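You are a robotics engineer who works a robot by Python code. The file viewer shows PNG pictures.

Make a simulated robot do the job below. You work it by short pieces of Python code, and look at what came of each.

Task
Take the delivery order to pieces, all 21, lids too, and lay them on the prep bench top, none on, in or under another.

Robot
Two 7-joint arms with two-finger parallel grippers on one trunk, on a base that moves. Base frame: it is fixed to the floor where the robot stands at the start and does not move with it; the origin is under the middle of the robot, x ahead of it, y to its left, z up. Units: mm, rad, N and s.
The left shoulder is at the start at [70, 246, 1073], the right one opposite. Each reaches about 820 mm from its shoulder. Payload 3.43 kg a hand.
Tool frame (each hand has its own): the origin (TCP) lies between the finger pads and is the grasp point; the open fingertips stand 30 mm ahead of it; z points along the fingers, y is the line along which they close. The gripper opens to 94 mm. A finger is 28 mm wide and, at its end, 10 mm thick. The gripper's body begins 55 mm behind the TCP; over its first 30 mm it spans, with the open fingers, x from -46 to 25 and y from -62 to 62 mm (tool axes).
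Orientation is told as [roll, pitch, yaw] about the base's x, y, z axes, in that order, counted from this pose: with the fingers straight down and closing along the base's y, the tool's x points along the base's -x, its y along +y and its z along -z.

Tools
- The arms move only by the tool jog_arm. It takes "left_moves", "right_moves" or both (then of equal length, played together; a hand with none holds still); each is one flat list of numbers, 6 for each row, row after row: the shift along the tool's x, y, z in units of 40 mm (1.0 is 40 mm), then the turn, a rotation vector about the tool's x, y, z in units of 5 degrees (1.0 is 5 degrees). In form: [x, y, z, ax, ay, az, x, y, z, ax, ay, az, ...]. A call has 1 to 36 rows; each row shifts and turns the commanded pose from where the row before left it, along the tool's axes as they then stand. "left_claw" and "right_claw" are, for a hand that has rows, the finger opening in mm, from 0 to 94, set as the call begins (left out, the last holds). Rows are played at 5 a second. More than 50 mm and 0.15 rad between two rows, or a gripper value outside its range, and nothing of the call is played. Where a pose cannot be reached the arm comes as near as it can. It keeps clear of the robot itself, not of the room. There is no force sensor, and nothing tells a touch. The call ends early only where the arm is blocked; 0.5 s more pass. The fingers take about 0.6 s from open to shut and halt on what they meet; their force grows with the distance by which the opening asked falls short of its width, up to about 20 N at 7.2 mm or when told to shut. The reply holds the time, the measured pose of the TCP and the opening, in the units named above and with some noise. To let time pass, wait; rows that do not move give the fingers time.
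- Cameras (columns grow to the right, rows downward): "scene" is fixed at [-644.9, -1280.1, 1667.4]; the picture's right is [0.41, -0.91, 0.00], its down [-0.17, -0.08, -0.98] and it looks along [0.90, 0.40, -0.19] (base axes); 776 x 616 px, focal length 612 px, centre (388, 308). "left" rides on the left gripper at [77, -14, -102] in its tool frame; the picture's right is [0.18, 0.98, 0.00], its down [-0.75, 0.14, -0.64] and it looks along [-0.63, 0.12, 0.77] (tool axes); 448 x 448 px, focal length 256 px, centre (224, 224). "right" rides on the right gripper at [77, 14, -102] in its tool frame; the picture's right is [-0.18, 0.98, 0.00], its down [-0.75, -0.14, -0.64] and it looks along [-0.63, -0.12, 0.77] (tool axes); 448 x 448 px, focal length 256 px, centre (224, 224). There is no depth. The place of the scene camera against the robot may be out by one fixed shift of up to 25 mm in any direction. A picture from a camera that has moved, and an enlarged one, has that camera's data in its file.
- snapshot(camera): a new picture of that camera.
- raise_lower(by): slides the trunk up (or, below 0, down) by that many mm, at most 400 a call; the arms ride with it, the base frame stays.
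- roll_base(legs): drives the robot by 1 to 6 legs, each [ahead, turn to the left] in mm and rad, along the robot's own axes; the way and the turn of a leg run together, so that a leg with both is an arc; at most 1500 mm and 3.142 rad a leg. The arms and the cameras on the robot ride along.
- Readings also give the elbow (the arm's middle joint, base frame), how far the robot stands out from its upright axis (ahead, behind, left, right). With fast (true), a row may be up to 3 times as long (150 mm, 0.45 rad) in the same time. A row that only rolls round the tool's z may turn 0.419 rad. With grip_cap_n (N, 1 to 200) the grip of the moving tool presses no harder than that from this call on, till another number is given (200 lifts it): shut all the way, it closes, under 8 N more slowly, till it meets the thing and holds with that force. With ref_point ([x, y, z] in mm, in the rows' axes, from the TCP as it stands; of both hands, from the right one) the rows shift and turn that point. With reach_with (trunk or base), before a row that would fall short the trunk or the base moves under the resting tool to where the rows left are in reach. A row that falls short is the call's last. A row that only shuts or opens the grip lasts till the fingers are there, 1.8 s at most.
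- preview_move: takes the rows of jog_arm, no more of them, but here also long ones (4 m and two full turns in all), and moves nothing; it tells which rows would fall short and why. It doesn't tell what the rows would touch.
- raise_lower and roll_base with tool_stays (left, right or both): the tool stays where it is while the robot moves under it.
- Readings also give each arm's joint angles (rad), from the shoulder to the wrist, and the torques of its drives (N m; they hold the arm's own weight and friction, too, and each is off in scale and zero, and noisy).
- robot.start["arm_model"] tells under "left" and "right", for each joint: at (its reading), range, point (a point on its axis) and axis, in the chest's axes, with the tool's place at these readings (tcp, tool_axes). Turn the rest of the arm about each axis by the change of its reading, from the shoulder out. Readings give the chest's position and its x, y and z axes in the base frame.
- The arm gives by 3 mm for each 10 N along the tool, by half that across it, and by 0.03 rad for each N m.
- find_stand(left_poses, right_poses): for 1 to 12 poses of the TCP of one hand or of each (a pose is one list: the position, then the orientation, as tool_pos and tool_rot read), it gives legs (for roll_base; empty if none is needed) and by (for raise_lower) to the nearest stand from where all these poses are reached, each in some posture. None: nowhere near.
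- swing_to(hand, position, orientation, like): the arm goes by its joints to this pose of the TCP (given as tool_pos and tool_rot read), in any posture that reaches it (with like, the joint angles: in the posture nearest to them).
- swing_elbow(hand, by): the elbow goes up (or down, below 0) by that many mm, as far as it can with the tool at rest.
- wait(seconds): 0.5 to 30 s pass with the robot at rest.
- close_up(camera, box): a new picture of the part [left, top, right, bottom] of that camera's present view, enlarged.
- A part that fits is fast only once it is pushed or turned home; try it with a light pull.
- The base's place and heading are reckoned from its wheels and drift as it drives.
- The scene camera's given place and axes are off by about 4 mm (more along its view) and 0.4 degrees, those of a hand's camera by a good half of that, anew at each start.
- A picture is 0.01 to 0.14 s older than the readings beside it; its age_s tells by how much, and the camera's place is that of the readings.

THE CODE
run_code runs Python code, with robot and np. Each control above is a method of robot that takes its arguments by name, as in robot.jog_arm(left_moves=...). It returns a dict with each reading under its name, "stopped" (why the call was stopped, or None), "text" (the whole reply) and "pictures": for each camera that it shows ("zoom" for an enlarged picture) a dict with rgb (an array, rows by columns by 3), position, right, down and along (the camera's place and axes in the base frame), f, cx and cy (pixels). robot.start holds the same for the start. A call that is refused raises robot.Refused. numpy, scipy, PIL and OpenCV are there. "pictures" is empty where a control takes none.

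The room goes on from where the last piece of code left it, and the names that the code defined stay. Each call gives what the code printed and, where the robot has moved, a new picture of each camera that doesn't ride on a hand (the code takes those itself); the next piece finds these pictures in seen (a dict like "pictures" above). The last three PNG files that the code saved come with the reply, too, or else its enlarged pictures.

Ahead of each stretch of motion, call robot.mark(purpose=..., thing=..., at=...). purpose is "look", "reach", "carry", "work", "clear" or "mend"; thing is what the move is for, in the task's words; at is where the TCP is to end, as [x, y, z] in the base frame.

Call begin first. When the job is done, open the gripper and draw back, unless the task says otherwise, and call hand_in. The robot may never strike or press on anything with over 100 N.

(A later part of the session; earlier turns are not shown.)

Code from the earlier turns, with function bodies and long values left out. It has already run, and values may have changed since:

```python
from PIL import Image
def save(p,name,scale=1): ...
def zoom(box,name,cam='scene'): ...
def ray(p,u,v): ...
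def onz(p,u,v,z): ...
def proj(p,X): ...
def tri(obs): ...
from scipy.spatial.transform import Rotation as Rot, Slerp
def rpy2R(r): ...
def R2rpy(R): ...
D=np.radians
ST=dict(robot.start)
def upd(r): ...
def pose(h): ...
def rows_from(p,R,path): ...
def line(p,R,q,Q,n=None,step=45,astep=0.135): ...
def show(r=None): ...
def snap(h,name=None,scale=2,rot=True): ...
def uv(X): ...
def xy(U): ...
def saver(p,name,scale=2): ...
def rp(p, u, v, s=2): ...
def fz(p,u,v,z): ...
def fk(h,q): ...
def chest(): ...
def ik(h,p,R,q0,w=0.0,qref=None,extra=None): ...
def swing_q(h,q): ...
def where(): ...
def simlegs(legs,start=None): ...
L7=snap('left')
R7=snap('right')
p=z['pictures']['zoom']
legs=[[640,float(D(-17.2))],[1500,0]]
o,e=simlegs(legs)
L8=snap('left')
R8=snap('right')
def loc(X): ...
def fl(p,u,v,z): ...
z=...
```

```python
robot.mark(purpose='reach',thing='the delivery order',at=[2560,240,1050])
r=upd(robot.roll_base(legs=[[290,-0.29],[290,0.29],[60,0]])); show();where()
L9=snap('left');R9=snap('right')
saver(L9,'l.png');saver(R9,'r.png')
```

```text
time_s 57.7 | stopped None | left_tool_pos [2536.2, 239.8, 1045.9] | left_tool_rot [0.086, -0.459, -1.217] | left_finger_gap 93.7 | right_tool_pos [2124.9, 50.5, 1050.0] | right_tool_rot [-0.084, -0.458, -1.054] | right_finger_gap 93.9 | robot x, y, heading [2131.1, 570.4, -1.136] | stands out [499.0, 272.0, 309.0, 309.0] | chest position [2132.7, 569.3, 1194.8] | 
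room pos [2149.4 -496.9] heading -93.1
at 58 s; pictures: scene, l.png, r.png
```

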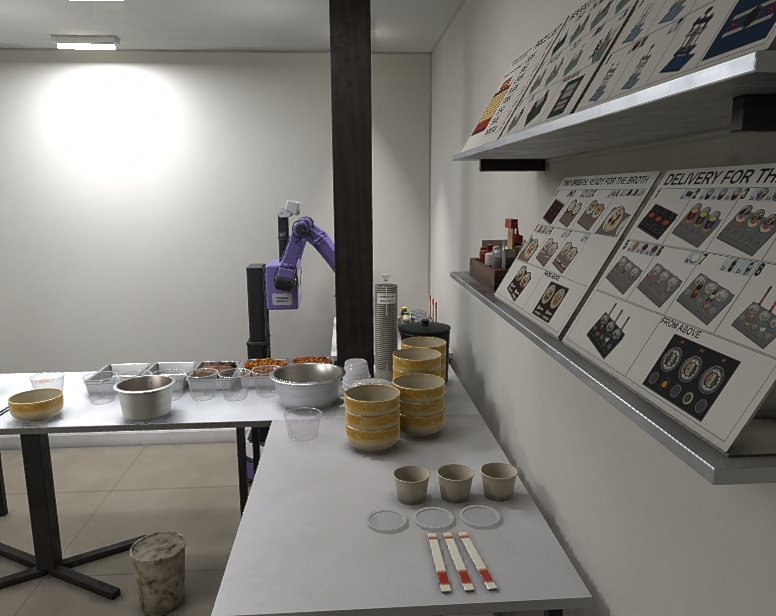

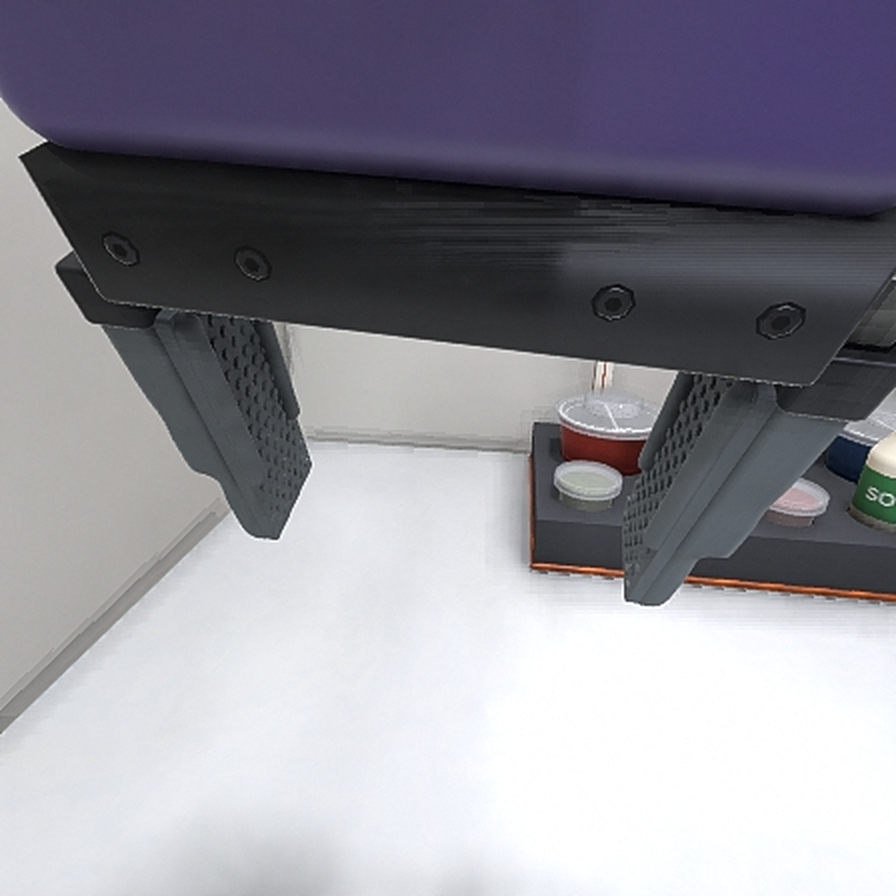

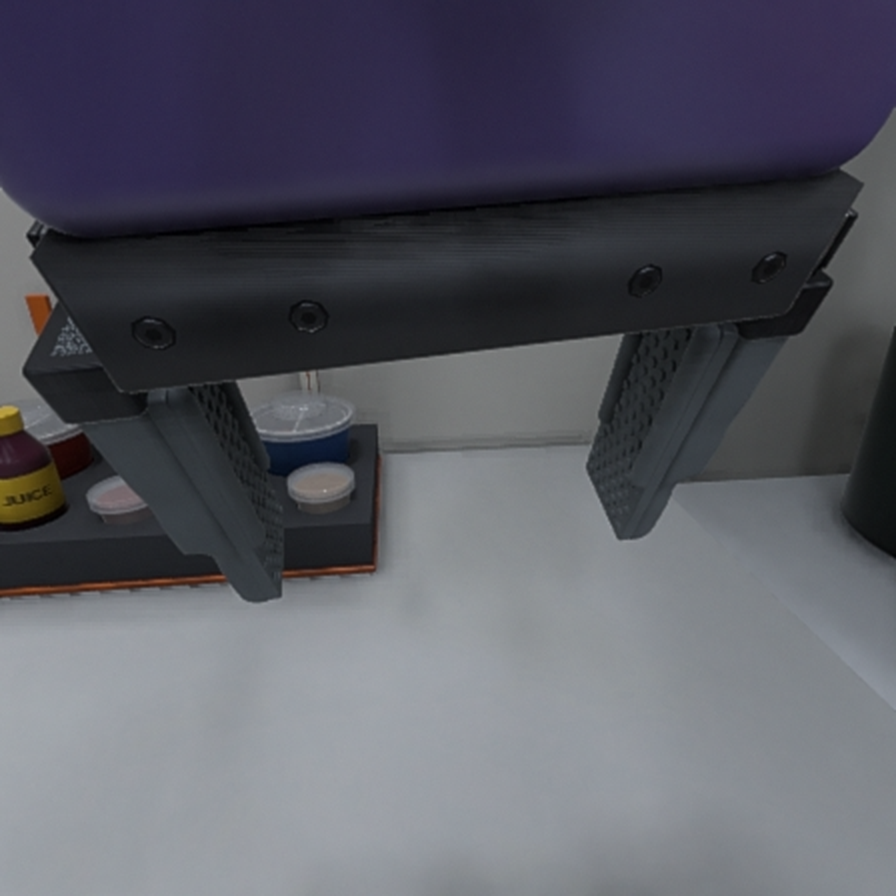

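```python
rs=[robot.snapshot(camera='left') for i in range(6)]
print(rs[0].keys())
for r in rs: print(np.array(r['pictures']['left']['position']),np.round(r['pictures']['left']['along'],4).tolist(),r['pictures']['left']['age_s'])
print(ST['chest axes'],ST['robot x, y, heading'])
WO=np.array([2131.5,570.0,0]);WA=-1.136
WR=Rot.from_euler('z',WA).as_matrix()
def w2b(p): return WR@np.array(p,float)+WO
def b2w(p): return WR.T@(np.array(p,float)-WO)
def wcam(p):
    q=dict(p);q['position']=b2w(p['position'])
    for k in('right','down','along'): q[k]=WR.T@np.array(p[k])
    # turned by 180 degrees so that ahead is up
    q['rgb']=p['rgb'][::-1,::-1].copy();H,W=q['rgb'].shape[:2]
    q['right']=-q['right'];q['down']=-q['down'];q['cx']=W-p['cx'];q['cy']=H-p['cy']
    return q
def up(p,s):
    q=dict(p);im=Image.fromarray(p['rgb']);q['rgb']=np.array(im.resize((int(im.width*s),int(im.height*s)),Image.LANCZOS))
    q['f']=p['f']*s;q['cx']=p['cx']*s;q['cy']=p['cy']*s;return q
def view(h,name=None):
    q=up(wcam(robot.snapshot(camera=h)['pictures'][h]),2)
    if name: save(q,name)
    return q
def vzoom(h,box,name=None,s=2):
    l,t,r,b=[x/2 for x in box]
    z=robot.close_up(camera=h,box=[int(448-r),int(448-b),int(448-l),int(448-t)])['pictures']['zoom']
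    q=up(wcam(z),s)
    if name: save(q,name)
    return q
VL=up(wcam(L9),2);VR=up(wcam(R9),2)
ZL=vzoom('left',[516,330,896,710],'z1.png');ZR=vzoom('right',[0,270,400,670],'z2.png')
print(ZL['rgb'].shape,ZL['f'],ZL['cx'],ZL['cy'])
print('carrier front',onz(VL,531,570,850),onz(VL,893,601,850),onz(VR,377,572,850),onz(VR,3,597,850))
print('bench back',onz(VL,320,445,850),onz(VL,520,455,850),onz(VR,390,454,850),onz(VR,585,446,850))
print('left edge',onz(VL,3,737,850),onz(VL,225,517,850),'right edge',onz(VR,893,708,850),onz(VR,678,502,850))
```

```text
dict_keys(['stopped', 'text', 'taken', 'pictures'])
[2474.5  337.1 1103.4] [0.4828, -0.7814, -0.3954] 0.077
[2474.5  337.1 1103.4] [0.4828, -0.7814, -0.3954] 0.077
[2474.5  337.1 1103.4] [0.4828, -0.7814, -0.3954] 0.077
[2474.5  337.1 1103.4] [0.4828, -0.7814, -0.3954] 0.077
[2474.5  337.1 1103.4] [0.4828, -0.7814, -0.3954] 0.077
[2474.5  337.1 1103.4] [0.4828, -0.7814, -0.3954] 0.077
[[0.4195, -0.9078, -0.0015], [0.9078, 0.4195, 0.0], [0.0007, -0.0014, 1.0]] [2131.1, 570.4, -1.136]
(896, 896, 3) 1208.0 -160.4000000000001 278.20000000000005
carrier front [702.2 186.2 850. ] [699.  -80.4 850. ] [ 698.  -194.8  850. ] [704.1  86.2 850. ]
bench back [927.9 444.  850. ] [930.7 193.4 850. ] [ 930.4 -209.1  850. ] [ 921.5 -452.7  850. ]
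left edge [517.3 472.4 850. ] [747.5 472.1 850. ] right edge [ 532.7 -489.   850. ] [ 772.6 -493.   850. ]
at 58 s; pictures: z1.png, z2.png
```

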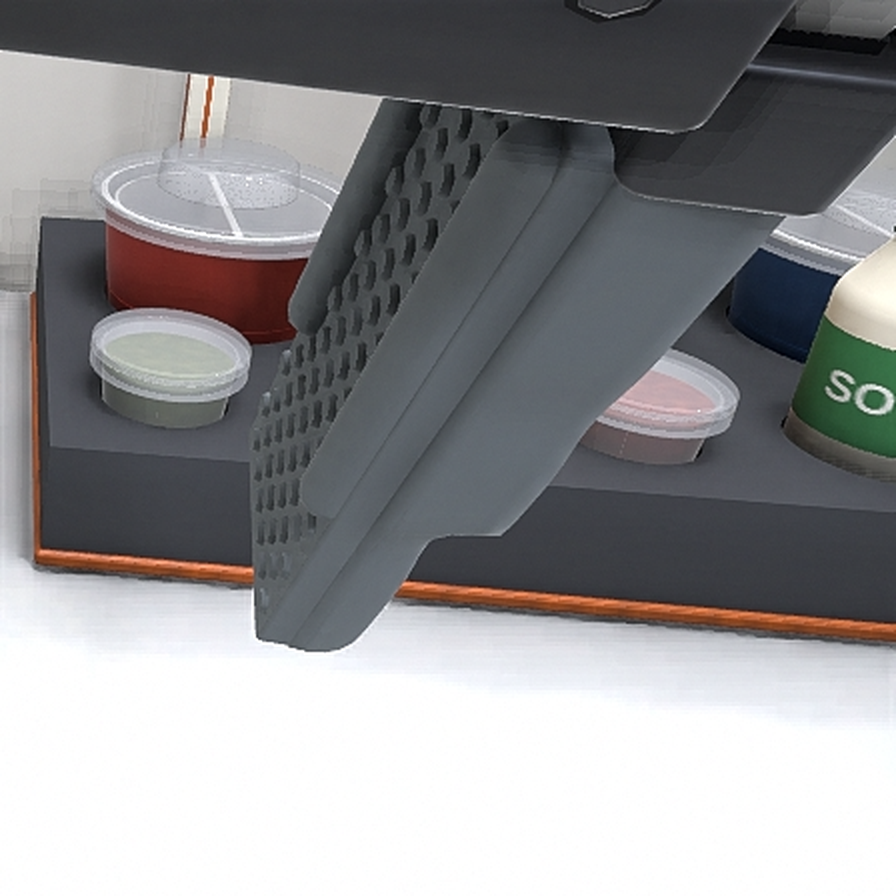

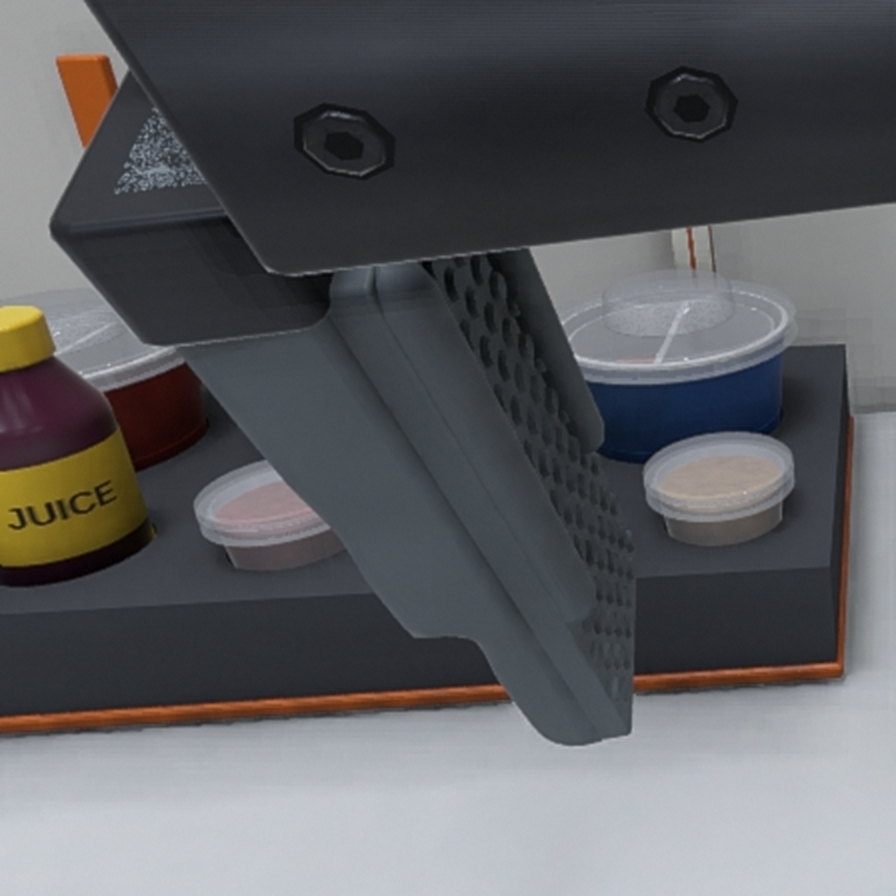

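```python
def ona(p,u,v,a):
    o,d=ray(p,u,v); return o+d*(a-o[0])/d[0]
print('bottom',onz(ZL,35,566,850),onz(ZR,843,676,850))
print('top front',ona(ZL,50,445,704),ona(ZR,832,567,700))
zt=906
print('top back',onz(ZL,41,217,zt),onz(ZR,845,345,zt))
print('cup well L',onz(ZL,165,427,zt),onz(ZL,100,398,zt),onz(ZL,228,405,zt))
print('cup well R',onz(ZR,722,544,zt),onz(ZR,665,520,zt),onz(ZR,783,512,zt))
print('mid cup',tri([(ZL,660,462),(ZR,265,569)]))
print('juice well',onz(ZR,158,540,zt),onz(ZR,40,586,zt),'milk well',onz(ZL,783,420,zt),onz(ZL,880,476,zt))
print('juice cap',ona(ZR,15,315,742),'shoulder',ona(ZR,60,435,725),'label',ona(ZR,50,560,720))
print('cup lid',[ona(ZL,u,v,742) for u,v in[(91,350),(252,360)]],[ona(ZR,u,v,738) for u,v in[(644,475),(794,462)]])
print('tub lid',[ona(ZL,u,v,830) for u,v in[(91,178),(160,152),(299,165),(105,215)]],[ona(ZR,u,v,826) for u,v in[(797,312),(603,292),(733,283),(783,350)]])
print('chop',ona(ZR,57,58,895),ona(ZR,110,57,895),ona(ZL,188,80,895),ona(ZL,230,80,895),ona(ZR,672,235,895),ona(ZR,715,235,895))
for h in('left','right'):
    p,R,pts=fk(h,ST[h+'_joint angles']);print(np.linalg.norm(pts[3]-pts[1]),np.linalg.norm(pts[5]-pts[3]),np.linalg.norm(p-pts[5]))
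    print(max(np.linalg.norm(fk(h,[1,0,0,x,0,0,0])[2][5]-pts[1]) for x in np.arange(0.03,0.5,.02)),[round(np.linalg.norm(fk(h,[1,0,0,x,0,0,0])[2][5]-pts[1])) for x in (0.035,.2,.4,.6,.8,2.5)])
```

```text
bottom [702.1 186.3 850. ] [ 698.3 -194.2  850. ]
top front [704.  184.6 896.9] [ 700.  -193.2  894.7]
top back [896.  182.3 906. ] [ 887.2 -197.3  906. ]
cup well L [704.8 148.6 906. ] [721.6 168.  906. ] [722.3 125.9 906. ]
cup well R [ 701.2 -157.   906. ] [ 720.7 -135.3  906. ] [ 721.  -176.3  906. ]
mid cup (array([711.8,  -5.4, 901.6]), [array([-0.1, -1.4]), array([-0. ,  1.3])])
juice well [729.8  36.1 906. ] [703.6  57.9 906. ] milk well [736.1 -53.4 906. ] [703.4 -62.7 906. ]
juice cap [742.   63.4 984.8] shoulder [725.   51.1 949.1] label [720.   64.5 906.3]
cup lid [array([742. , 170.3, 913.7]), array([742. , 115.6, 913.5])] [array([ 738. , -126.5,  915.6]), array([ 738. , -180.3,  917.2])]
tub lid [array([830. , 167.3, 947.9]), array([830. , 141.3, 960. ]), array([830. ,  87.2, 957. ]), array([830. , 160.3, 932.3])] [array([ 826. , -179.8,  945. ]), array([ 826. , -101.2,  957.6]), array([ 826. , -154.3,  959.1]), array([ 826. , -172.5,  928. ])]
chop [ 895.   120.5 1048. ] [ 895.  100. 1048.] [895.  123.  973.8] [895.  105.  974.5] [ 895.  -120.1  962.4] [ 895.  -139.8  961.6]
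291.032198146749 335.7328291083786 190.0000263752916
626.7661892195696 [625, 627, 623, 614, 598, 257]
291.02293141665496 335.86477621998 190.00044363475482
626.8876279908302 [625, 627, 623, 614, 598, 257]
at 58 s; pictures: none, as the robot has not moved
```

```python
def ori(tilt=0,yaw=0,spin=0):
    # tilt: degrees from straight down toward heading yaw (work frame); spin: about the tool's z
    return rpy2R([0,-D(tilt),D(yaw)])@Rot.from_euler('z',D(spin)).as_matrix()
def wpose(h):
    p,R=pose(h); return b2w(p),WR.T@R
def plan(start,wps,v=42,av=0.13,blend=25,v_end=None,acc=16):
    # wps: list of (pos,R[,speed for the leg]); returns one pose per row
    P=[np.array(start[0],float)]+[np.array(w[0],float) for w in wps];Rs=[start[1]]+[w[1] for w in wps]
    vs=[(w[2] if len(w)>2 else v) for w in wps]
    pts=[];qs=[];vv=[]
    for i in range(len(wps)):
        rv=Rot.from_matrix(Rs[i].T@Rs[i+1]).as_rotvec()
        Lg=max(np.linalg.norm(P[i+1]-P[i]),np.linalg.norm(rv)/av*vs[i],1.0);n=int(np.ceil(Lg))
        t=np.arange(n)/n
        pts+=list(P[i]+np.outer(t,P[i+1]-P[i]));qs+=list((Rot.from_matrix(Rs[i])*Rot.from_rotvec(np.outer(t,rv))).as_quat());vv+=[vs[i]]*n
    pts.append(P[-1]);qs.append(Rot.from_matrix(Rs[-1]).as_quat());vv.append(vs[-1])
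    pts=np.array(pts);qs=np.array(qs);vv=np.array(vv,float);N=len(pts)
    for i in range(1,N):
        if qs[i]@qs[i-1]<0: qs[i]=-qs[i]
    ps=pts.copy();q2=qs.copy()
    for i in range(N):
        k=int(min(blend,i,N-1-i));ps[i]=pts[i-k:i+k+1].mean(0);q2[i]=qs[i-k:i+k+1].mean(0)
    vv[0]=min(vv[0],12);vv[-1]=min(vv[-1],v_end or 10)
    for i in range(1,N): vv[i]=min(vv[i],np.sqrt(vv[i-1]**2+2*acc))
    for i in range(N-2,-1,-1): vv[i]=min(vv[i],np.sqrt(vv[i+1]**2+2*acc))
    T=np.r_[0,np.cumsum(2/(vv[1:]+vv[:-1]))]
    def at(n):
        out=[]
        for t in np.arange(1,n+1)/n*T[-1]:
            s=np.interp(t,T,np.arange(N));i=min(int(s),N-2);f=s-i
            out.append((ps[i]*(1-f)+ps[i+1]*f,Rot.from_quat(q2[i]*(1-f)+q2[i+1]*f).as_matrix()))
        return out
    return int(np.ceil(T[-1])),at
def w2c(p,R):
    c,C=chest();return C.T@(w2b(p)-c),C.T@WR@R
def simq(h,path,q=None):
    q=np.array(ST[h+'_joint angles'] if q is None else q);out=[]
    for p,R in path:
        q,e=ik(h,*w2c(p,R),q,w=1.5);out.append((q,e,fk(h,q)[2][3]))
    return out
def paths(left=None,right=None,sl=None,sr=None,**kw):
    pl={h:plan(s or wpose(h),w,**kw) for h,w,s in(('left',left,sl),('right',right,sr)) if w}
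    n=max(x[0] for x in pl.values());return {h:x[1](n) for h,x in pl.items()}
def check(left=None,right=None,verbose=False,**kw):
    P=paths(left,right,**kw)
    for h in P:
        s=simq(h,P[h]);E=np.array([x[2] for x in s])
        print(h,len(s),'rows; err',round(max(x[1] for x in s),1),'elbow out',round(np.abs(E[:,1]).max()),'q end',np.round(s[-1][0],2).tolist())
        if verbose:
            for x in s: print('   ',np.round(x[0],2).tolist(),round(x[1],1),x[2])
    if len(next(iter(P.values())))<=36:
        print(robot.preview_move(**{h+'_moves':rows_from(*wpose(h),P[h]) for h in P})['text'])
def brief():
    for h in('left','right'):
        p,R=wpose(h);z=R[:,2]
        print(h,p,'tilt',round(np.degrees(np.arccos(np.clip(-z[2],-1,1))),1),'gap',ST[h+'_finger_gap'],'elbow',b2w(ST[h+'_elbow']),'q',np.round(ST[h+'_joint angles'],2).tolist())
    print('t',ST['time_s'],'stopped',ST['stopped'],'out',ST['stands out'],'chest z',ST['chest position'][2])
def go(left=None,right=None,lc=None,rc=None,cap=None,quiet=False,**kw):
    P=paths(left,right,**kw);n=len(next(iter(P.values())))
    rows={h:rows_from(*wpose(h),P[h]) for h in P}
    for h,c in(('left',lc),('right',rc)):
        if c is not None and h not in rows: rows[h]=[0.]*6*n
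    for i in range(0,n,36):
        a={h+'_moves':rows[h][i*6:(i+36)*6] for h in rows}
        if lc is not None:a['left_claw']=lc
        if rc is not None:a['right_claw']=rc
        if cap is not None:a['grip_cap_n']=cap
        r=upd(robot.jog_arm(**a))
        if r['stopped']: print('STOPPED',r['stopped']);brief();raise RuntimeError(r['text'])
    if not quiet: brief()
    return r
def grip(lc=None,rc=None,cap=None,n=1):
    a={}
    if lc is not None:a.update(left_moves=[0.]*6*n,left_claw=lc)
    if rc is not None:a.update(right_moves=[0.]*6*n,right_claw=rc)
    if cap is not None:a['grip_cap_n']=cap
    r=upd(robot.jog_arm(**a));print('gaps',ST['left_finger_gap'],ST['right_finger_gap'],r['stopped']);return r
def mark(purpose,thing,at): robot.mark(purpose=purpose,thing=thing,at=[round(float(x)) for x in w2b(at)])
RBl=ori(68,-15);RBr=ori(68,15)
BJ=np.array([740,68,940.]);BM=np.array([738,-77,940.])
preL=BJ-RBl[:,2]*105;preR=BM-RBr[:,2]*105
print(preL,preR);brief()
check([(preL,RBl)],[(preR,RBr)],verbose=True)
```

```text
[646.   93.2 979.3] [ 644.  -102.2  979.3]
left [ 469.9  228.  1045.9] tilt 26.7 gap 93.7 elbow [ 162.1  242.4 1471.6] q [2.92, -0.01, 0.09, 2.28, -0.49, -0.24, 0.61]
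right [ 468.4 -224.8 1050. ] tilt 26.6 gap 93.9 elbow [ 159.7 -242.1 1472.7] q [2.92, 0.0, 0.1, 2.28, -0.47, -0.24, 0.58]
t 57.7 stopped None out [499.0, 272.0, 309.0, 309.0] chest z 1194.8
left 8 rows; err 0.0 elbow out 227 q end [2.24, -0.38, 0.04, 1.77, -0.25, 0.88, -0.01]
    [2.88, -0.06, 0.09, 2.27, -0.51, -0.12, 0.6] 0.0 [174.1 226.6 271.1]
    [2.81, -0.16, 0.09, 2.24, -0.52, 0.05, 0.58] 0.0 [190.2 198.9 260.8]
    [2.73, -0.28, 0.08, 2.18, -0.5, 0.26, 0.54] 0.0 [209.2 165.  242.3]
    [2.63, -0.38, 0.05, 2.12, -0.45, 0.44, 0.47] 0.0 [227.4 137.1 219. ]
    [2.51, -0.38, 0.06, 2.03, -0.31, 0.59, 0.26] 0.0 [251.2 136.9 199.7]
    [2.39, -0.38, 0.05, 1.92, -0.26, 0.73, 0.11] 0.0 [274.2 137.  176.1]
    [2.29, -0.38, 0.05, 1.83, -0.25, 0.83, 0.03] 0.0 [290.7 137.2 155.1]
    [2.24, -0.38, 0.04, 1.77, -0.25, 0.88, -0.01] 0.0 [299.  137.4 142.6]
right 8 rows; err 0.0 elbow out 228 q end [2.24, -0.38, 0.02, 1.78, -0.28, 0.9, 0.02]
    [2.89, -0.05, 0.1, 2.27, -0.49, -0.14, 0.58] 0.0 [ 170.6 -228.4  272.5]
    [2.82, -0.14, 0.1, 2.24, -0.5, 0.04, 0.56] 0.0 [ 187.4 -202.6  262.7]
    [2.73, -0.26, 0.08, 2.19, -0.49, 0.25, 0.51] 0.0 [ 207.6 -170.6  245. ]
    [2.63, -0.36, 0.05, 2.12, -0.45, 0.44, 0.46] 0.0 [ 227.  -142.7  222. ]
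    [2.52, -0.38, 0.04, 2.04, -0.35, 0.6, 0.28] 0.0 [ 250.2 -137.3  200.8]
    [2.4, -0.38, 0.04, 1.94, -0.29, 0.74, 0.14] 0.0 [ 273.6 -137.5  177. ]
    [2.3, -0.38, 0.03, 1.84, -0.28, 0.85, 0.06] 0.0 [ 290.4 -137.8  155.9]
    [2.24, -0.38, 0.02, 1.78, -0.28, 0.9, 0.02] 0.0 [ 298.8 -138.   143.3]
every row is in reach
at 58 s; pictures: scene
```

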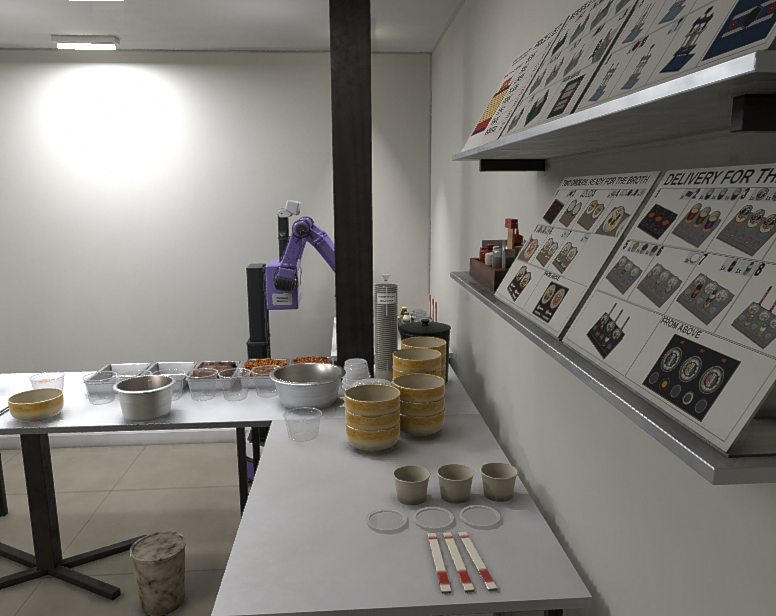

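```python
mark('reach','the two bottles',preR)
go([(preL,RBl)],[(preR,RBr)],lc=76,rc=76)
VL1=view('left','l.png');VR1=view('right','r.png')
```

```text
left [645.3  92.2 981.3] tilt 68.1 gap 75.9 elbow [ 321.   210.7 1340.9] q [2.2, -0.1, 0.24, 1.77, -0.21, 0.87, -0.38]
right [ 643.4 -101.8  979.8] tilt 68.1 gap 75.9 elbow [ 317.4 -220.7 1341.2] q [2.2, -0.07, 0.22, 1.78, -0.25, 0.88, -0.37]
t 61.8 stopped None out [690.0, 272.0, 309.0, 309.0] chest z 1194.3
at 62 s; pictures: scene, l.png, r.png
```

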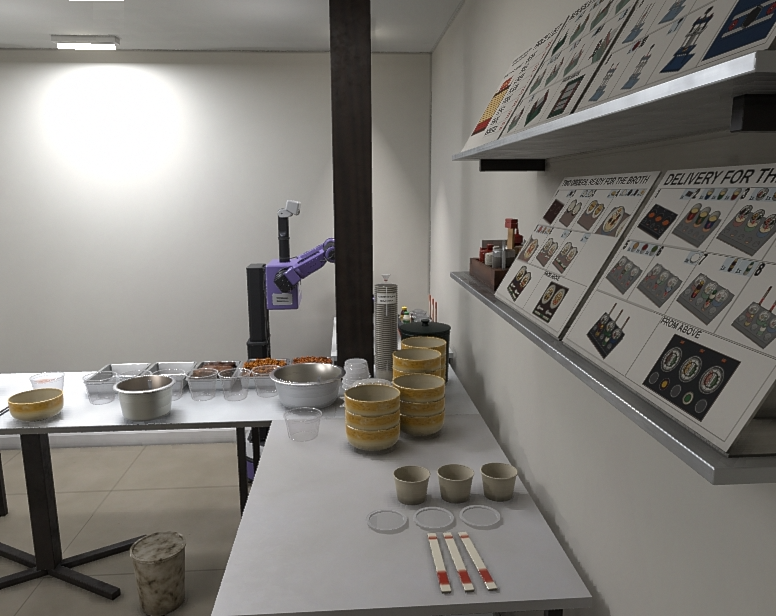

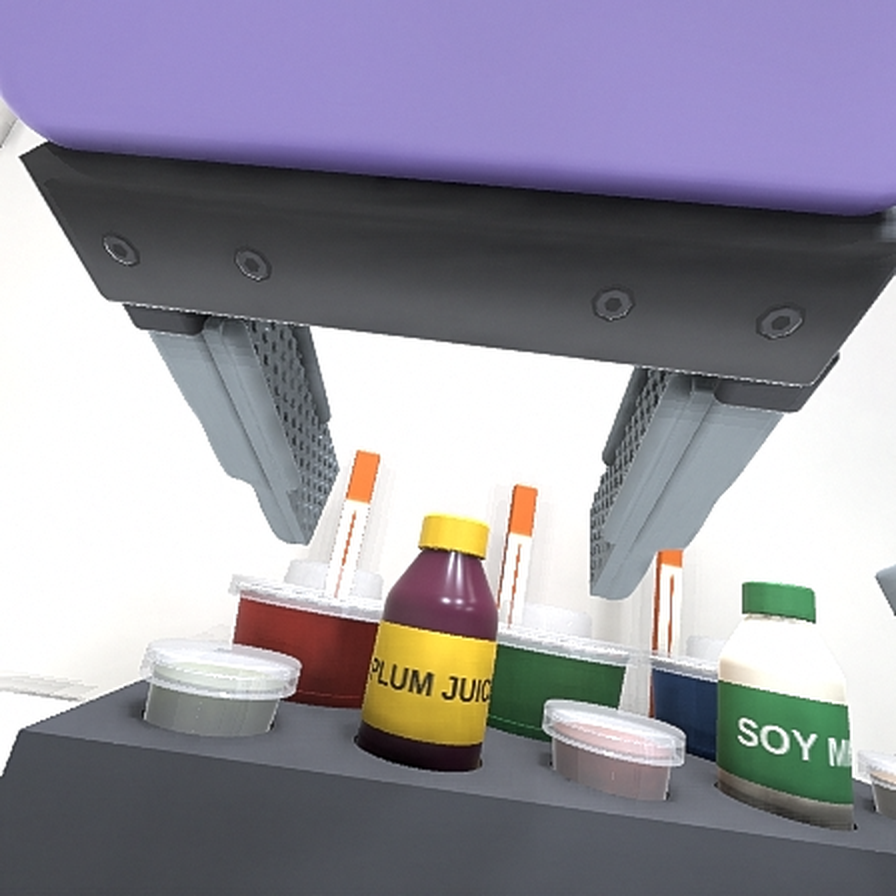

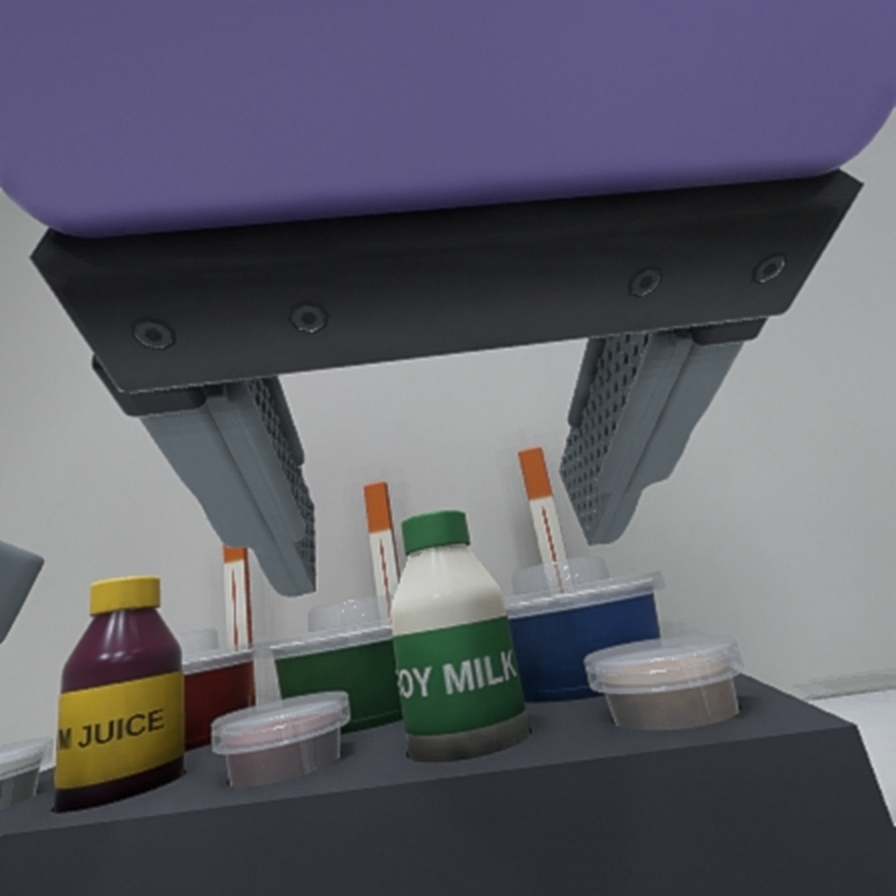

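```python
print('juice cap',tri([(VL1,455,536),(VR1,125,595)]))
print('milk cap',tri([(VL1,779,601),(VR1,435,532)]))
print('mid cup lid',tri([(VL1,615,730),(VR1,281,722)]))
print('mid chop top',tri([(VL1,526,486),(VR1,376,484)]))
print('mid chop band',tri([(VL1,520,534),(VR1,380,531)]))
print('corners',onz(VL1,21,729,896),onz(VR1,855,724,896),onz(VL1,448,793,896),onz(VR1,448,775,896))
from PIL import ImageDraw
def overlay(p,circles=(),segs=(),name='o.png',crop=None,s=2):
    q=up(p,s);im=Image.fromarray(q['rgb']);d=ImageDraw.Draw(im)
    for c in circles:
        t=np.linspace(0,2*np.pi,61)
        for x in t:
            u,v=proj(q,(c[0]+c[3]*np.cos(x),c[1]+c[3]*np.sin(x),c[2]));d.ellipse([u-1.2,v-1.2,u+1.2,v+1.2],fill=(0,255,255) if len(c)<5 else c[4])
    for a,b in segs: d.line([tuple(proj(q,a)),tuple(proj(q,b))],fill=(255,0,255))
    if crop: im=im.crop([x*s for x in crop])
    im.save(name)
for n,p,pts,a in(('juice',VL1,[(383,622),(497,640),(358,738),(482,762),(424,518),(489,522),(437,624)],738),('milk',VR1,[(392,640),(508,622),(405,752),(528,735),(402,520),(466,514)],738),
   ('cupL',VL1,[(146,648),(301,662),(140,668),(298,685),(152,683),(144,716),(275,722)],738),('cupR',VR1,[(586,657),(738,645),(590,683),(742,667),(610,712),(739,706)],738),
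   ('tubL',VL1,[(233,575),(230,590),(238,595),(232,642),(290,562),(381,575),(285,582)],825),('tubR',VR1,[(661,572),(665,587),(654,592),(661,638),(513,570),(604,560),(608,578)],825)):
    print(n,[ona(p,u,v,a) for u,v in pts])
```

```text
juice cap (array([735.8,  69.9, 980. ]), [array([ 0.4, -1.8]), array([0.1, 1.7])])
milk cap (array([729.1, -79.2, 978.8]), [array([ 0.1, -1.5]), array([0.3, 1.6])])
mid cup lid (array([730.6,  -5.1, 917.2]), [array([-0. , -3.5]), array([-0. ,  3.5])])
mid chop top (array([ 894. ,   -8.1, 1050.2]), [array([-0.1,  0.3]), array([-0.1, -0.3])])
mid chop band (array([ 890.8,   -7.2, 1012.7]), [array([ 0.1, -0.5]), array([0.1, 0.5])])
corners [707.6 192.  896. ] [ 709.6 -197.7  896. ] [700.5  65.5 896. ] [716.2 -72.2 896. ]
juice [array([738. ,  92.6, 940.5]), array([738. ,  45.2, 941.2]), array([738. ,  93.3, 898.8]), array([738. ,  44.7, 896.7]), array([738. ,  84.1, 984.5]), array([738. ,  55.7, 988.4]), array([738. ,  71. , 943.3])]
milk [array([738. , -52.3, 941. ]), array([ 738. , -100.6,  939.9]), array([738. , -51.5, 899.9]), array([738. , -99.6, 899.4]), array([738. , -64. , 988.8]), array([738. , -92. , 985.6])]
cupL [array([738. , 175.3, 917.9]), array([738. , 120.2, 921.4]), array([738. , 175.1, 911.2]), array([738. , 119.3, 913.5]), array([738. , 169.6, 906.9]), array([738. , 168.8, 896.3]), array([738. , 124.3, 900.2])]
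cupR [array([ 738. , -127.1,  922.6]), array([ 738. , -181.4,  918.2]), array([ 738. , -126.3,  913.5]), array([ 738. , -180.3,  910.8]), array([ 738. , -131. ,  902.9]), array([ 738. , -175.3,  898.6])]
tubL [array([825. , 170.6, 947.8]), array([825., 170., 940.]), array([825. , 165.2, 938.2]), array([825. , 161.6, 914.7]), array([825. , 143.1, 959.9]), array([825. ,  92.1, 962. ]), array([825., 143., 949.])]
tubR [array([ 825. , -180.2,  948. ]), array([ 825. , -180. ,  940.1]), array([ 825. , -173.7,  938.6]), array([ 825. , -170.7,  915.4]), array([ 825. , -101.9,  963.8]), array([ 825. , -152.5,  959.8]), array([ 825. , -152.1,  950. ])]
at 62 s; pictures: none, as the robot has not moved
```

```python
BJ=np.array([734.5,69.5,931.]);BM=np.array([732,-77.5,931.])
gL=BJ-RBl[:,2]*8;gR=BM-RBr[:,2]*8
mark('reach','the two bottles',gR)
go([(gL,RBl,25)],[(gR,RBr,25)],lc=62,rc=62)
VL2=view('left','l.png');VR2=view('right','r.png')
```

```text
left [727.8  71.2 934.7] tilt 68.1 gap 62.1 elbow [ 348.6  200.7 1257.5] q [1.89, -0.13, 0.22, 1.27, -0.16, 0.65, -0.35]
right [723.3 -79.3 934.4] tilt 68.1 gap 61.9 elbow [ 349.7 -206.9 1258.1] q [1.9, -0.11, 0.22, 1.3, -0.2, 0.67, -0.34]
t 63.5 stopped None out [769.0, 272.0, 309.0, 309.0] chest z 1194.3
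at 63 s; pictures: scene, l.png, r.png
```

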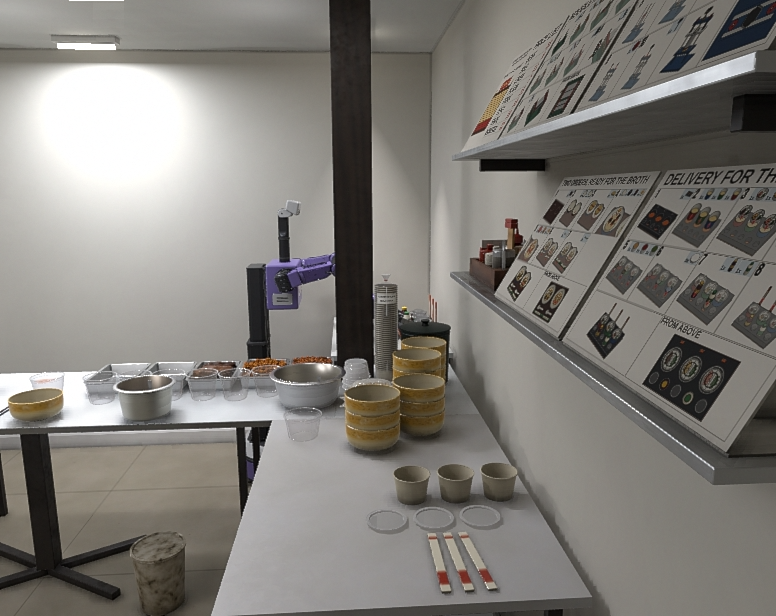

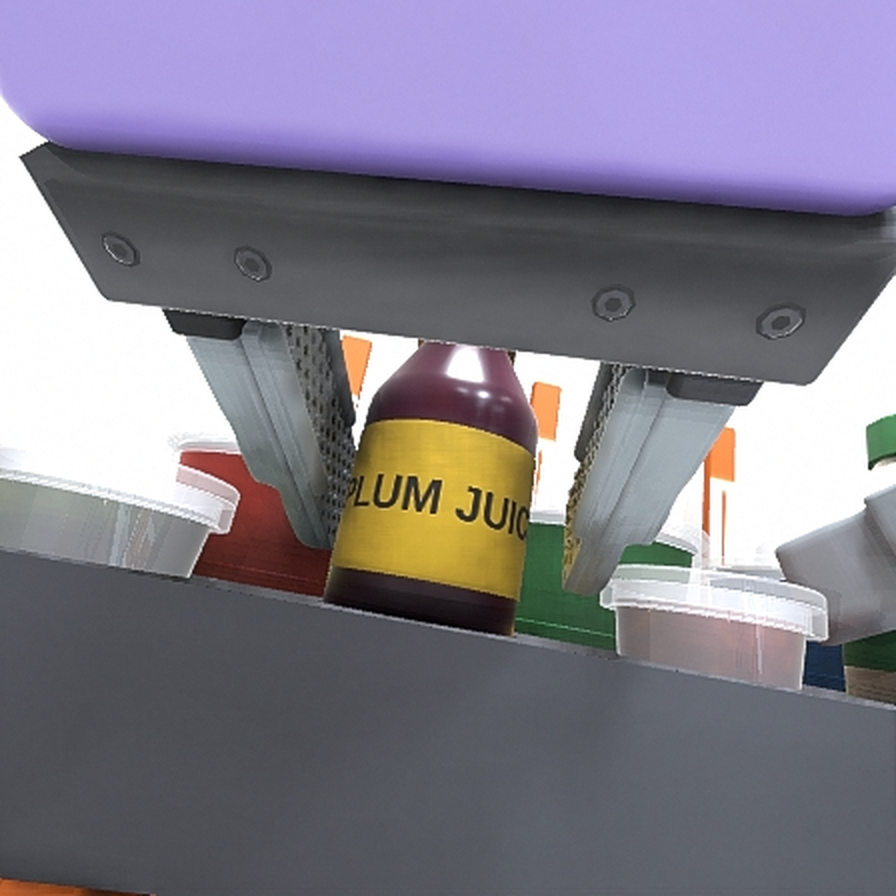

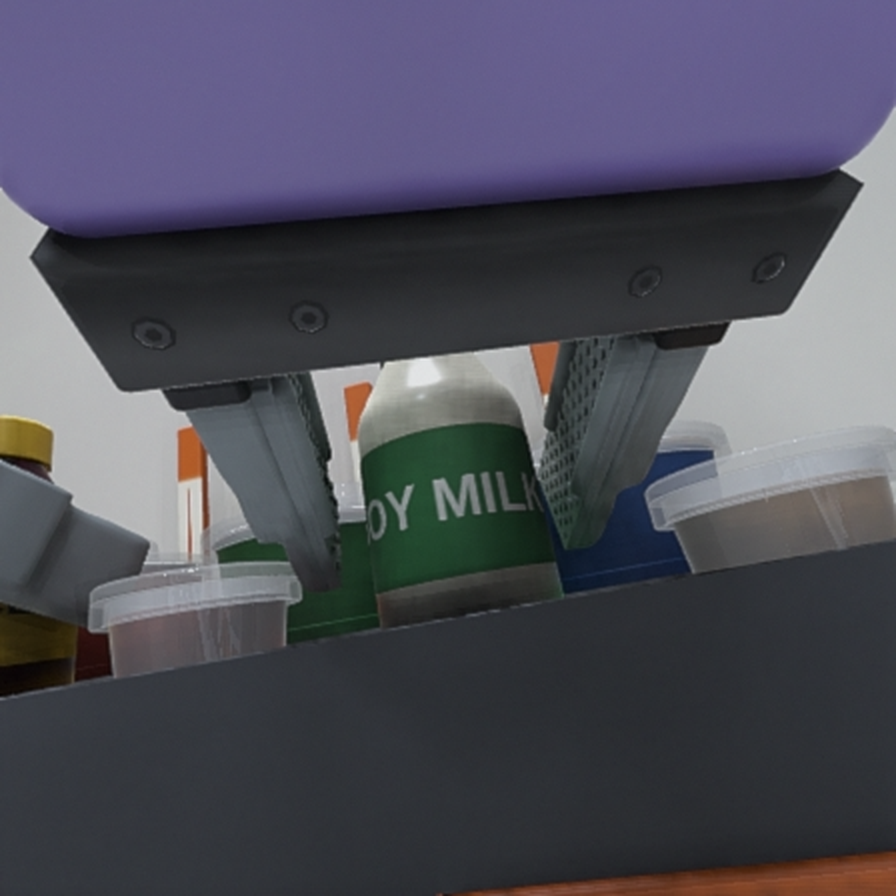

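```python
grip(lc=0,rc=0);brief()
t0=(np.array(ST['left_joint torques']),np.array(ST['right_joint torques']))
pl,Rl=wpose('left');pr,Rr=wpose('right')
gL0,gR0=pl.copy(),pr.copy()
mark('work','the carrier (draw it into reach)',pr+[-232,0,0])
go([(pl+[-30,0,0],RBl,10)],[(pr+[-30,0,0],RBr,10)])
print(np.array(ST['left_joint torques'])-t0[0],np.array(ST['right_joint torques'])-t0[1])
VL3=view('left','l.png');VR3=view('right','r.png')
```

```text
gaps 49.4 48.4 None
left [727.4  72.3 934.7] tilt 68.2 gap 49.4 elbow [ 348.6  200.7 1257.5] q [1.89, -0.13, 0.22, 1.27, -0.16, 0.65, -0.35]
right [723.8 -79.2 934.1] tilt 68.1 gap 48.4 elbow [ 350.8 -207.4 1260.8] q [1.9, -0.11, 0.22, 1.3, -0.2, 0.67, -0.34]
t 64.4 stopped None out [768.0, 272.0, 309.0, 309.0] chest z 1194.3
left [701.5  73.4 934.3] tilt 68.1 gap 49.4 elbow [ 345.5  198.5 1276.2] q [1.96, -0.14, 0.22, 1.42, -0.18, 0.75, -0.36]
right [697.3 -80.4 933.8] tilt 68.1 gap 48.1 elbow [ 344.4 -204.4 1277.8] q [1.97, -0.12, 0.22, 1.44, -0.22, 0.77, -0.36]
t 65.7 stopped None out [742.0, 272.0, 309.0, 309.0] chest z 1193.9
[-4.4 -0.5  1.1  4.3 -0.2 -0.8  0.1] [-4.2 -0.3  0.   3.5 -0.1 -0.9 -0. ]
at 66 s; pictures: scene, l.png, r.png
```

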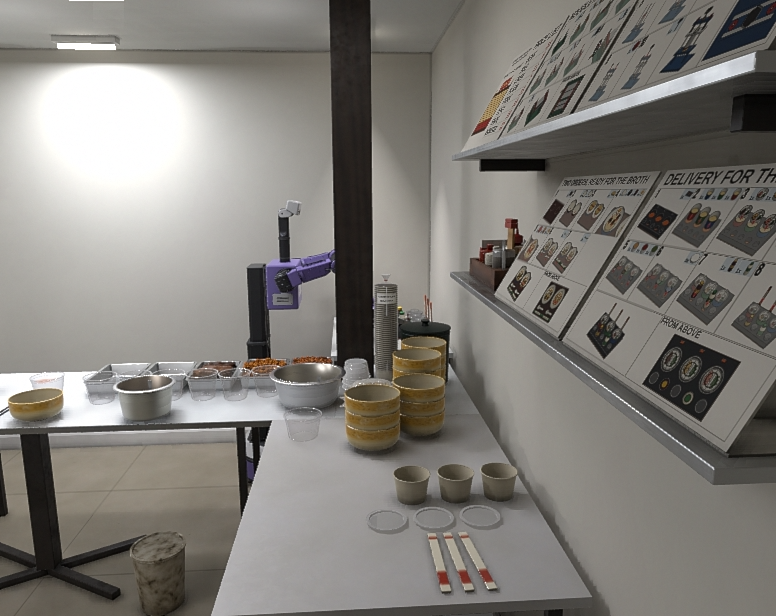

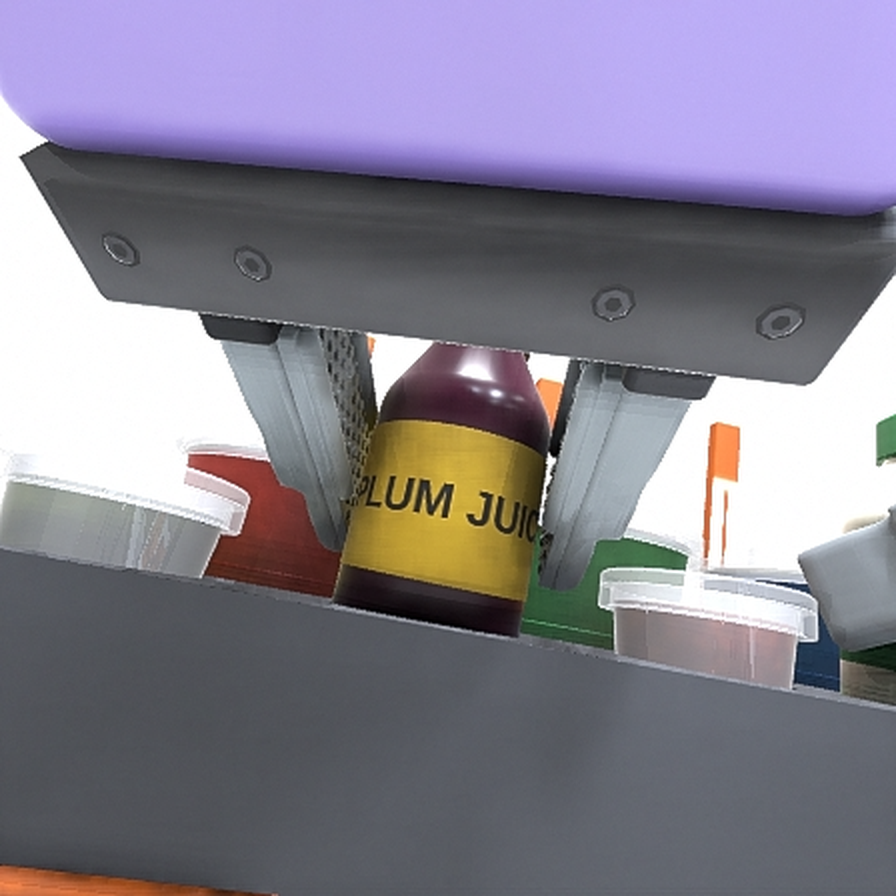

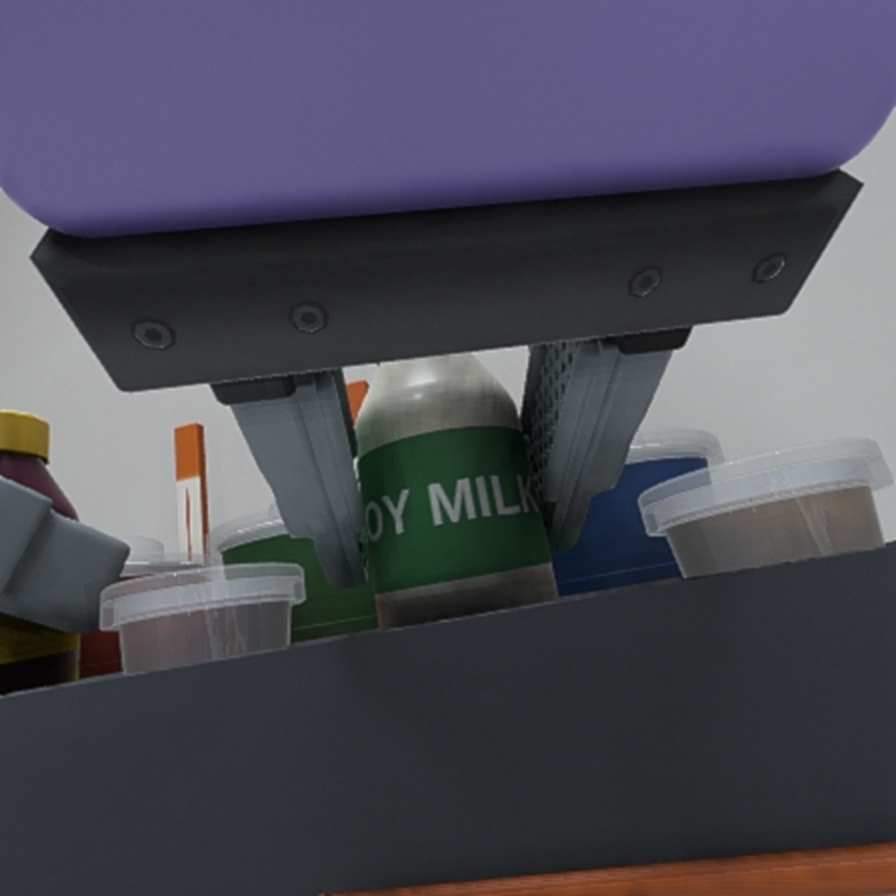

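```python
pl,Rl=wpose('left');pr,Rr=wpose('right')
tl=np.array([gL0[0]-235,72.5,934.5]);tr=np.array([gR0[0]-235,-79.5,934.1])
check([(tl,RBl,22)],[(tr,RBr,22)])
go([(tl,RBl,22)],[(tr,RBr,22)],v_end=5)
VL4=view('left','l.png');VR4=view('right','r.png')
```

```text
left 10 rows; err 0.0 elbow out 198 q end [2.24, -0.31, 0.31, 2.2, -0.21, 1.42, -0.47]
right 10 rows; err 0.0 elbow out 202 q end [2.23, -0.29, 0.3, 2.22, -0.24, 1.44, -0.48]
every row is in reach
left [492.7  70.5 934.5] tilt 67.9 gap 48.8 elbow [ 318.1  181.2 1336.7] q [2.19, -0.19, 0.35, 2.2, -0.25, 1.44, -0.6]
right [489.6 -82.2 934.4] tilt 67.6 gap 47.5 elbow [ 316.3 -192.4 1337. ] q [2.19, -0.15, 0.34, 2.22, -0.29, 1.45, -0.62]
t 68.8 stopped None out [533.0, 272.0, 310.0, 309.0] chest z 1194.4
at 69 s; pictures: scene, l.png, r.png
```

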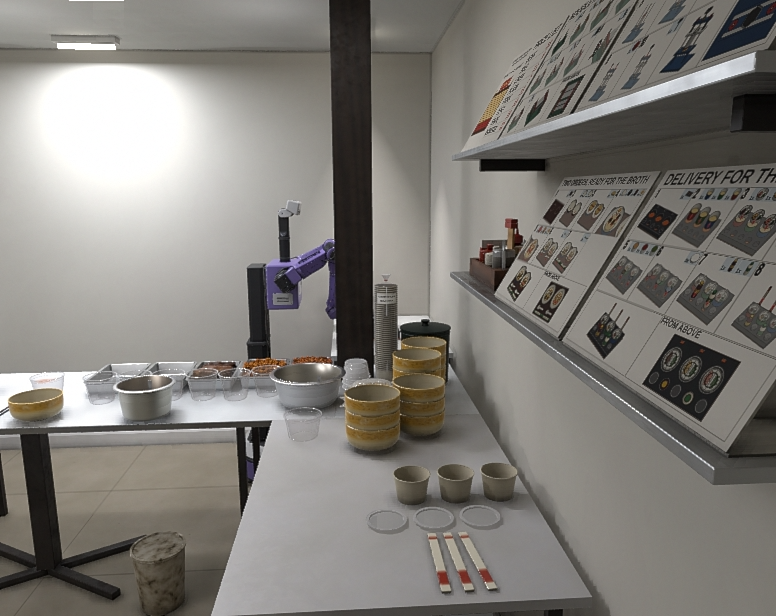

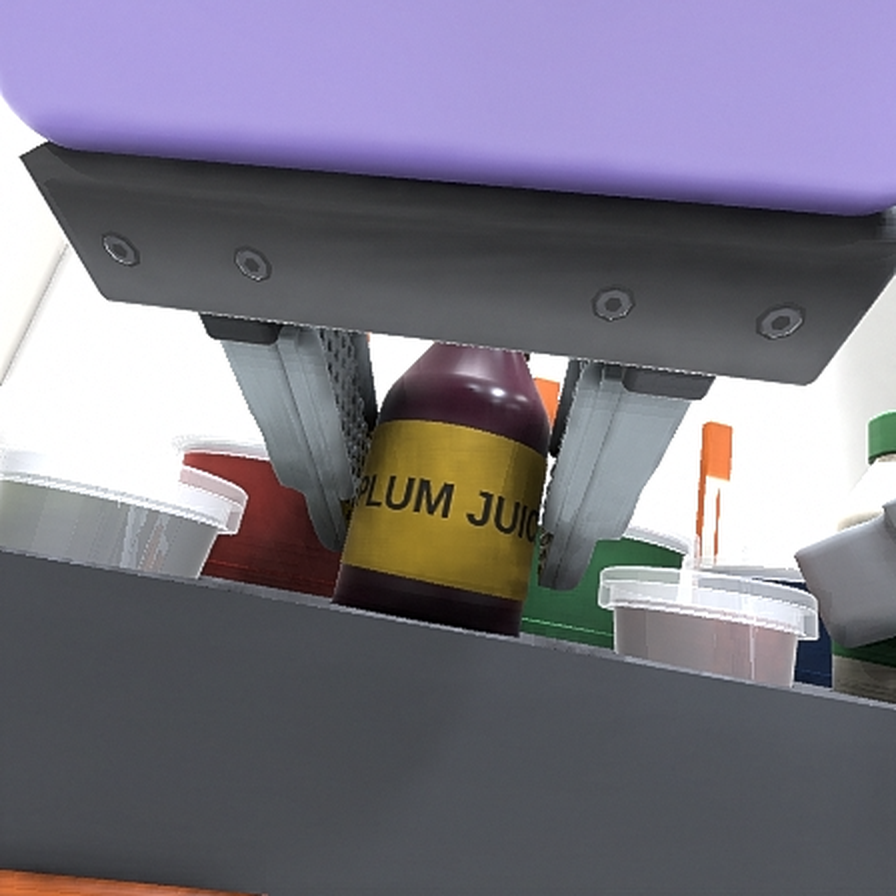

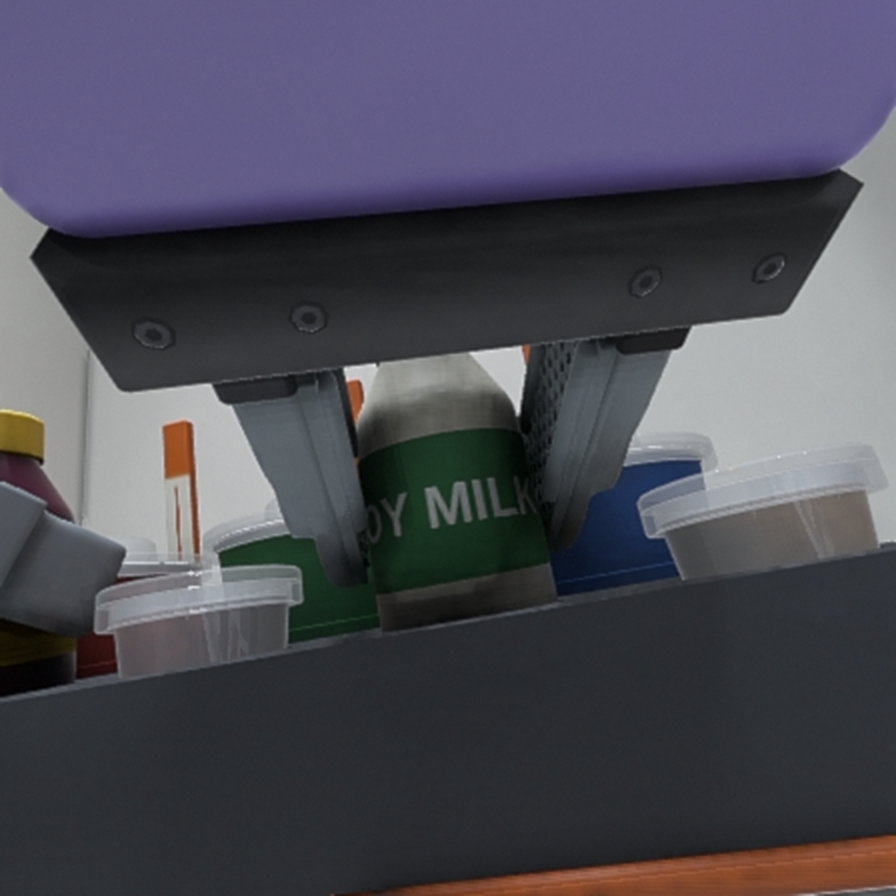

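```python
pl,Rl=wpose('left');pr,Rr=wpose('right')
mark('carry','the two bottles',[807,-340,930])
go([(pl+[3.5,0,1],RBl,6),(pl+[3.5,0,22],RBl,10)],[(pr+[3.5,0,1],RBr,6),(pr+[3.5,0,22],RBr,10)],blend=2)
VL5=view('left','l.png');VR5=view('right','r.png')
```

```text
left [492.1  70.7 955.3] tilt 67.6 gap 49.0 elbow [ 303.5  193.7 1355.6] q [2.27, -0.16, 0.38, 2.24, -0.21, 1.39, -0.61]
right [489.2 -80.9 955.8] tilt 68.0 gap 47.5 elbow [ 307.9 -199.5 1357.8] q [2.26, -0.12, 0.36, 2.26, -0.26, 1.42, -0.62]
t 69.9 stopped None out [533.0, 272.0, 309.0, 309.0] chest z 1194.2
at 70 s; pictures: scene, l.png, r.png
```

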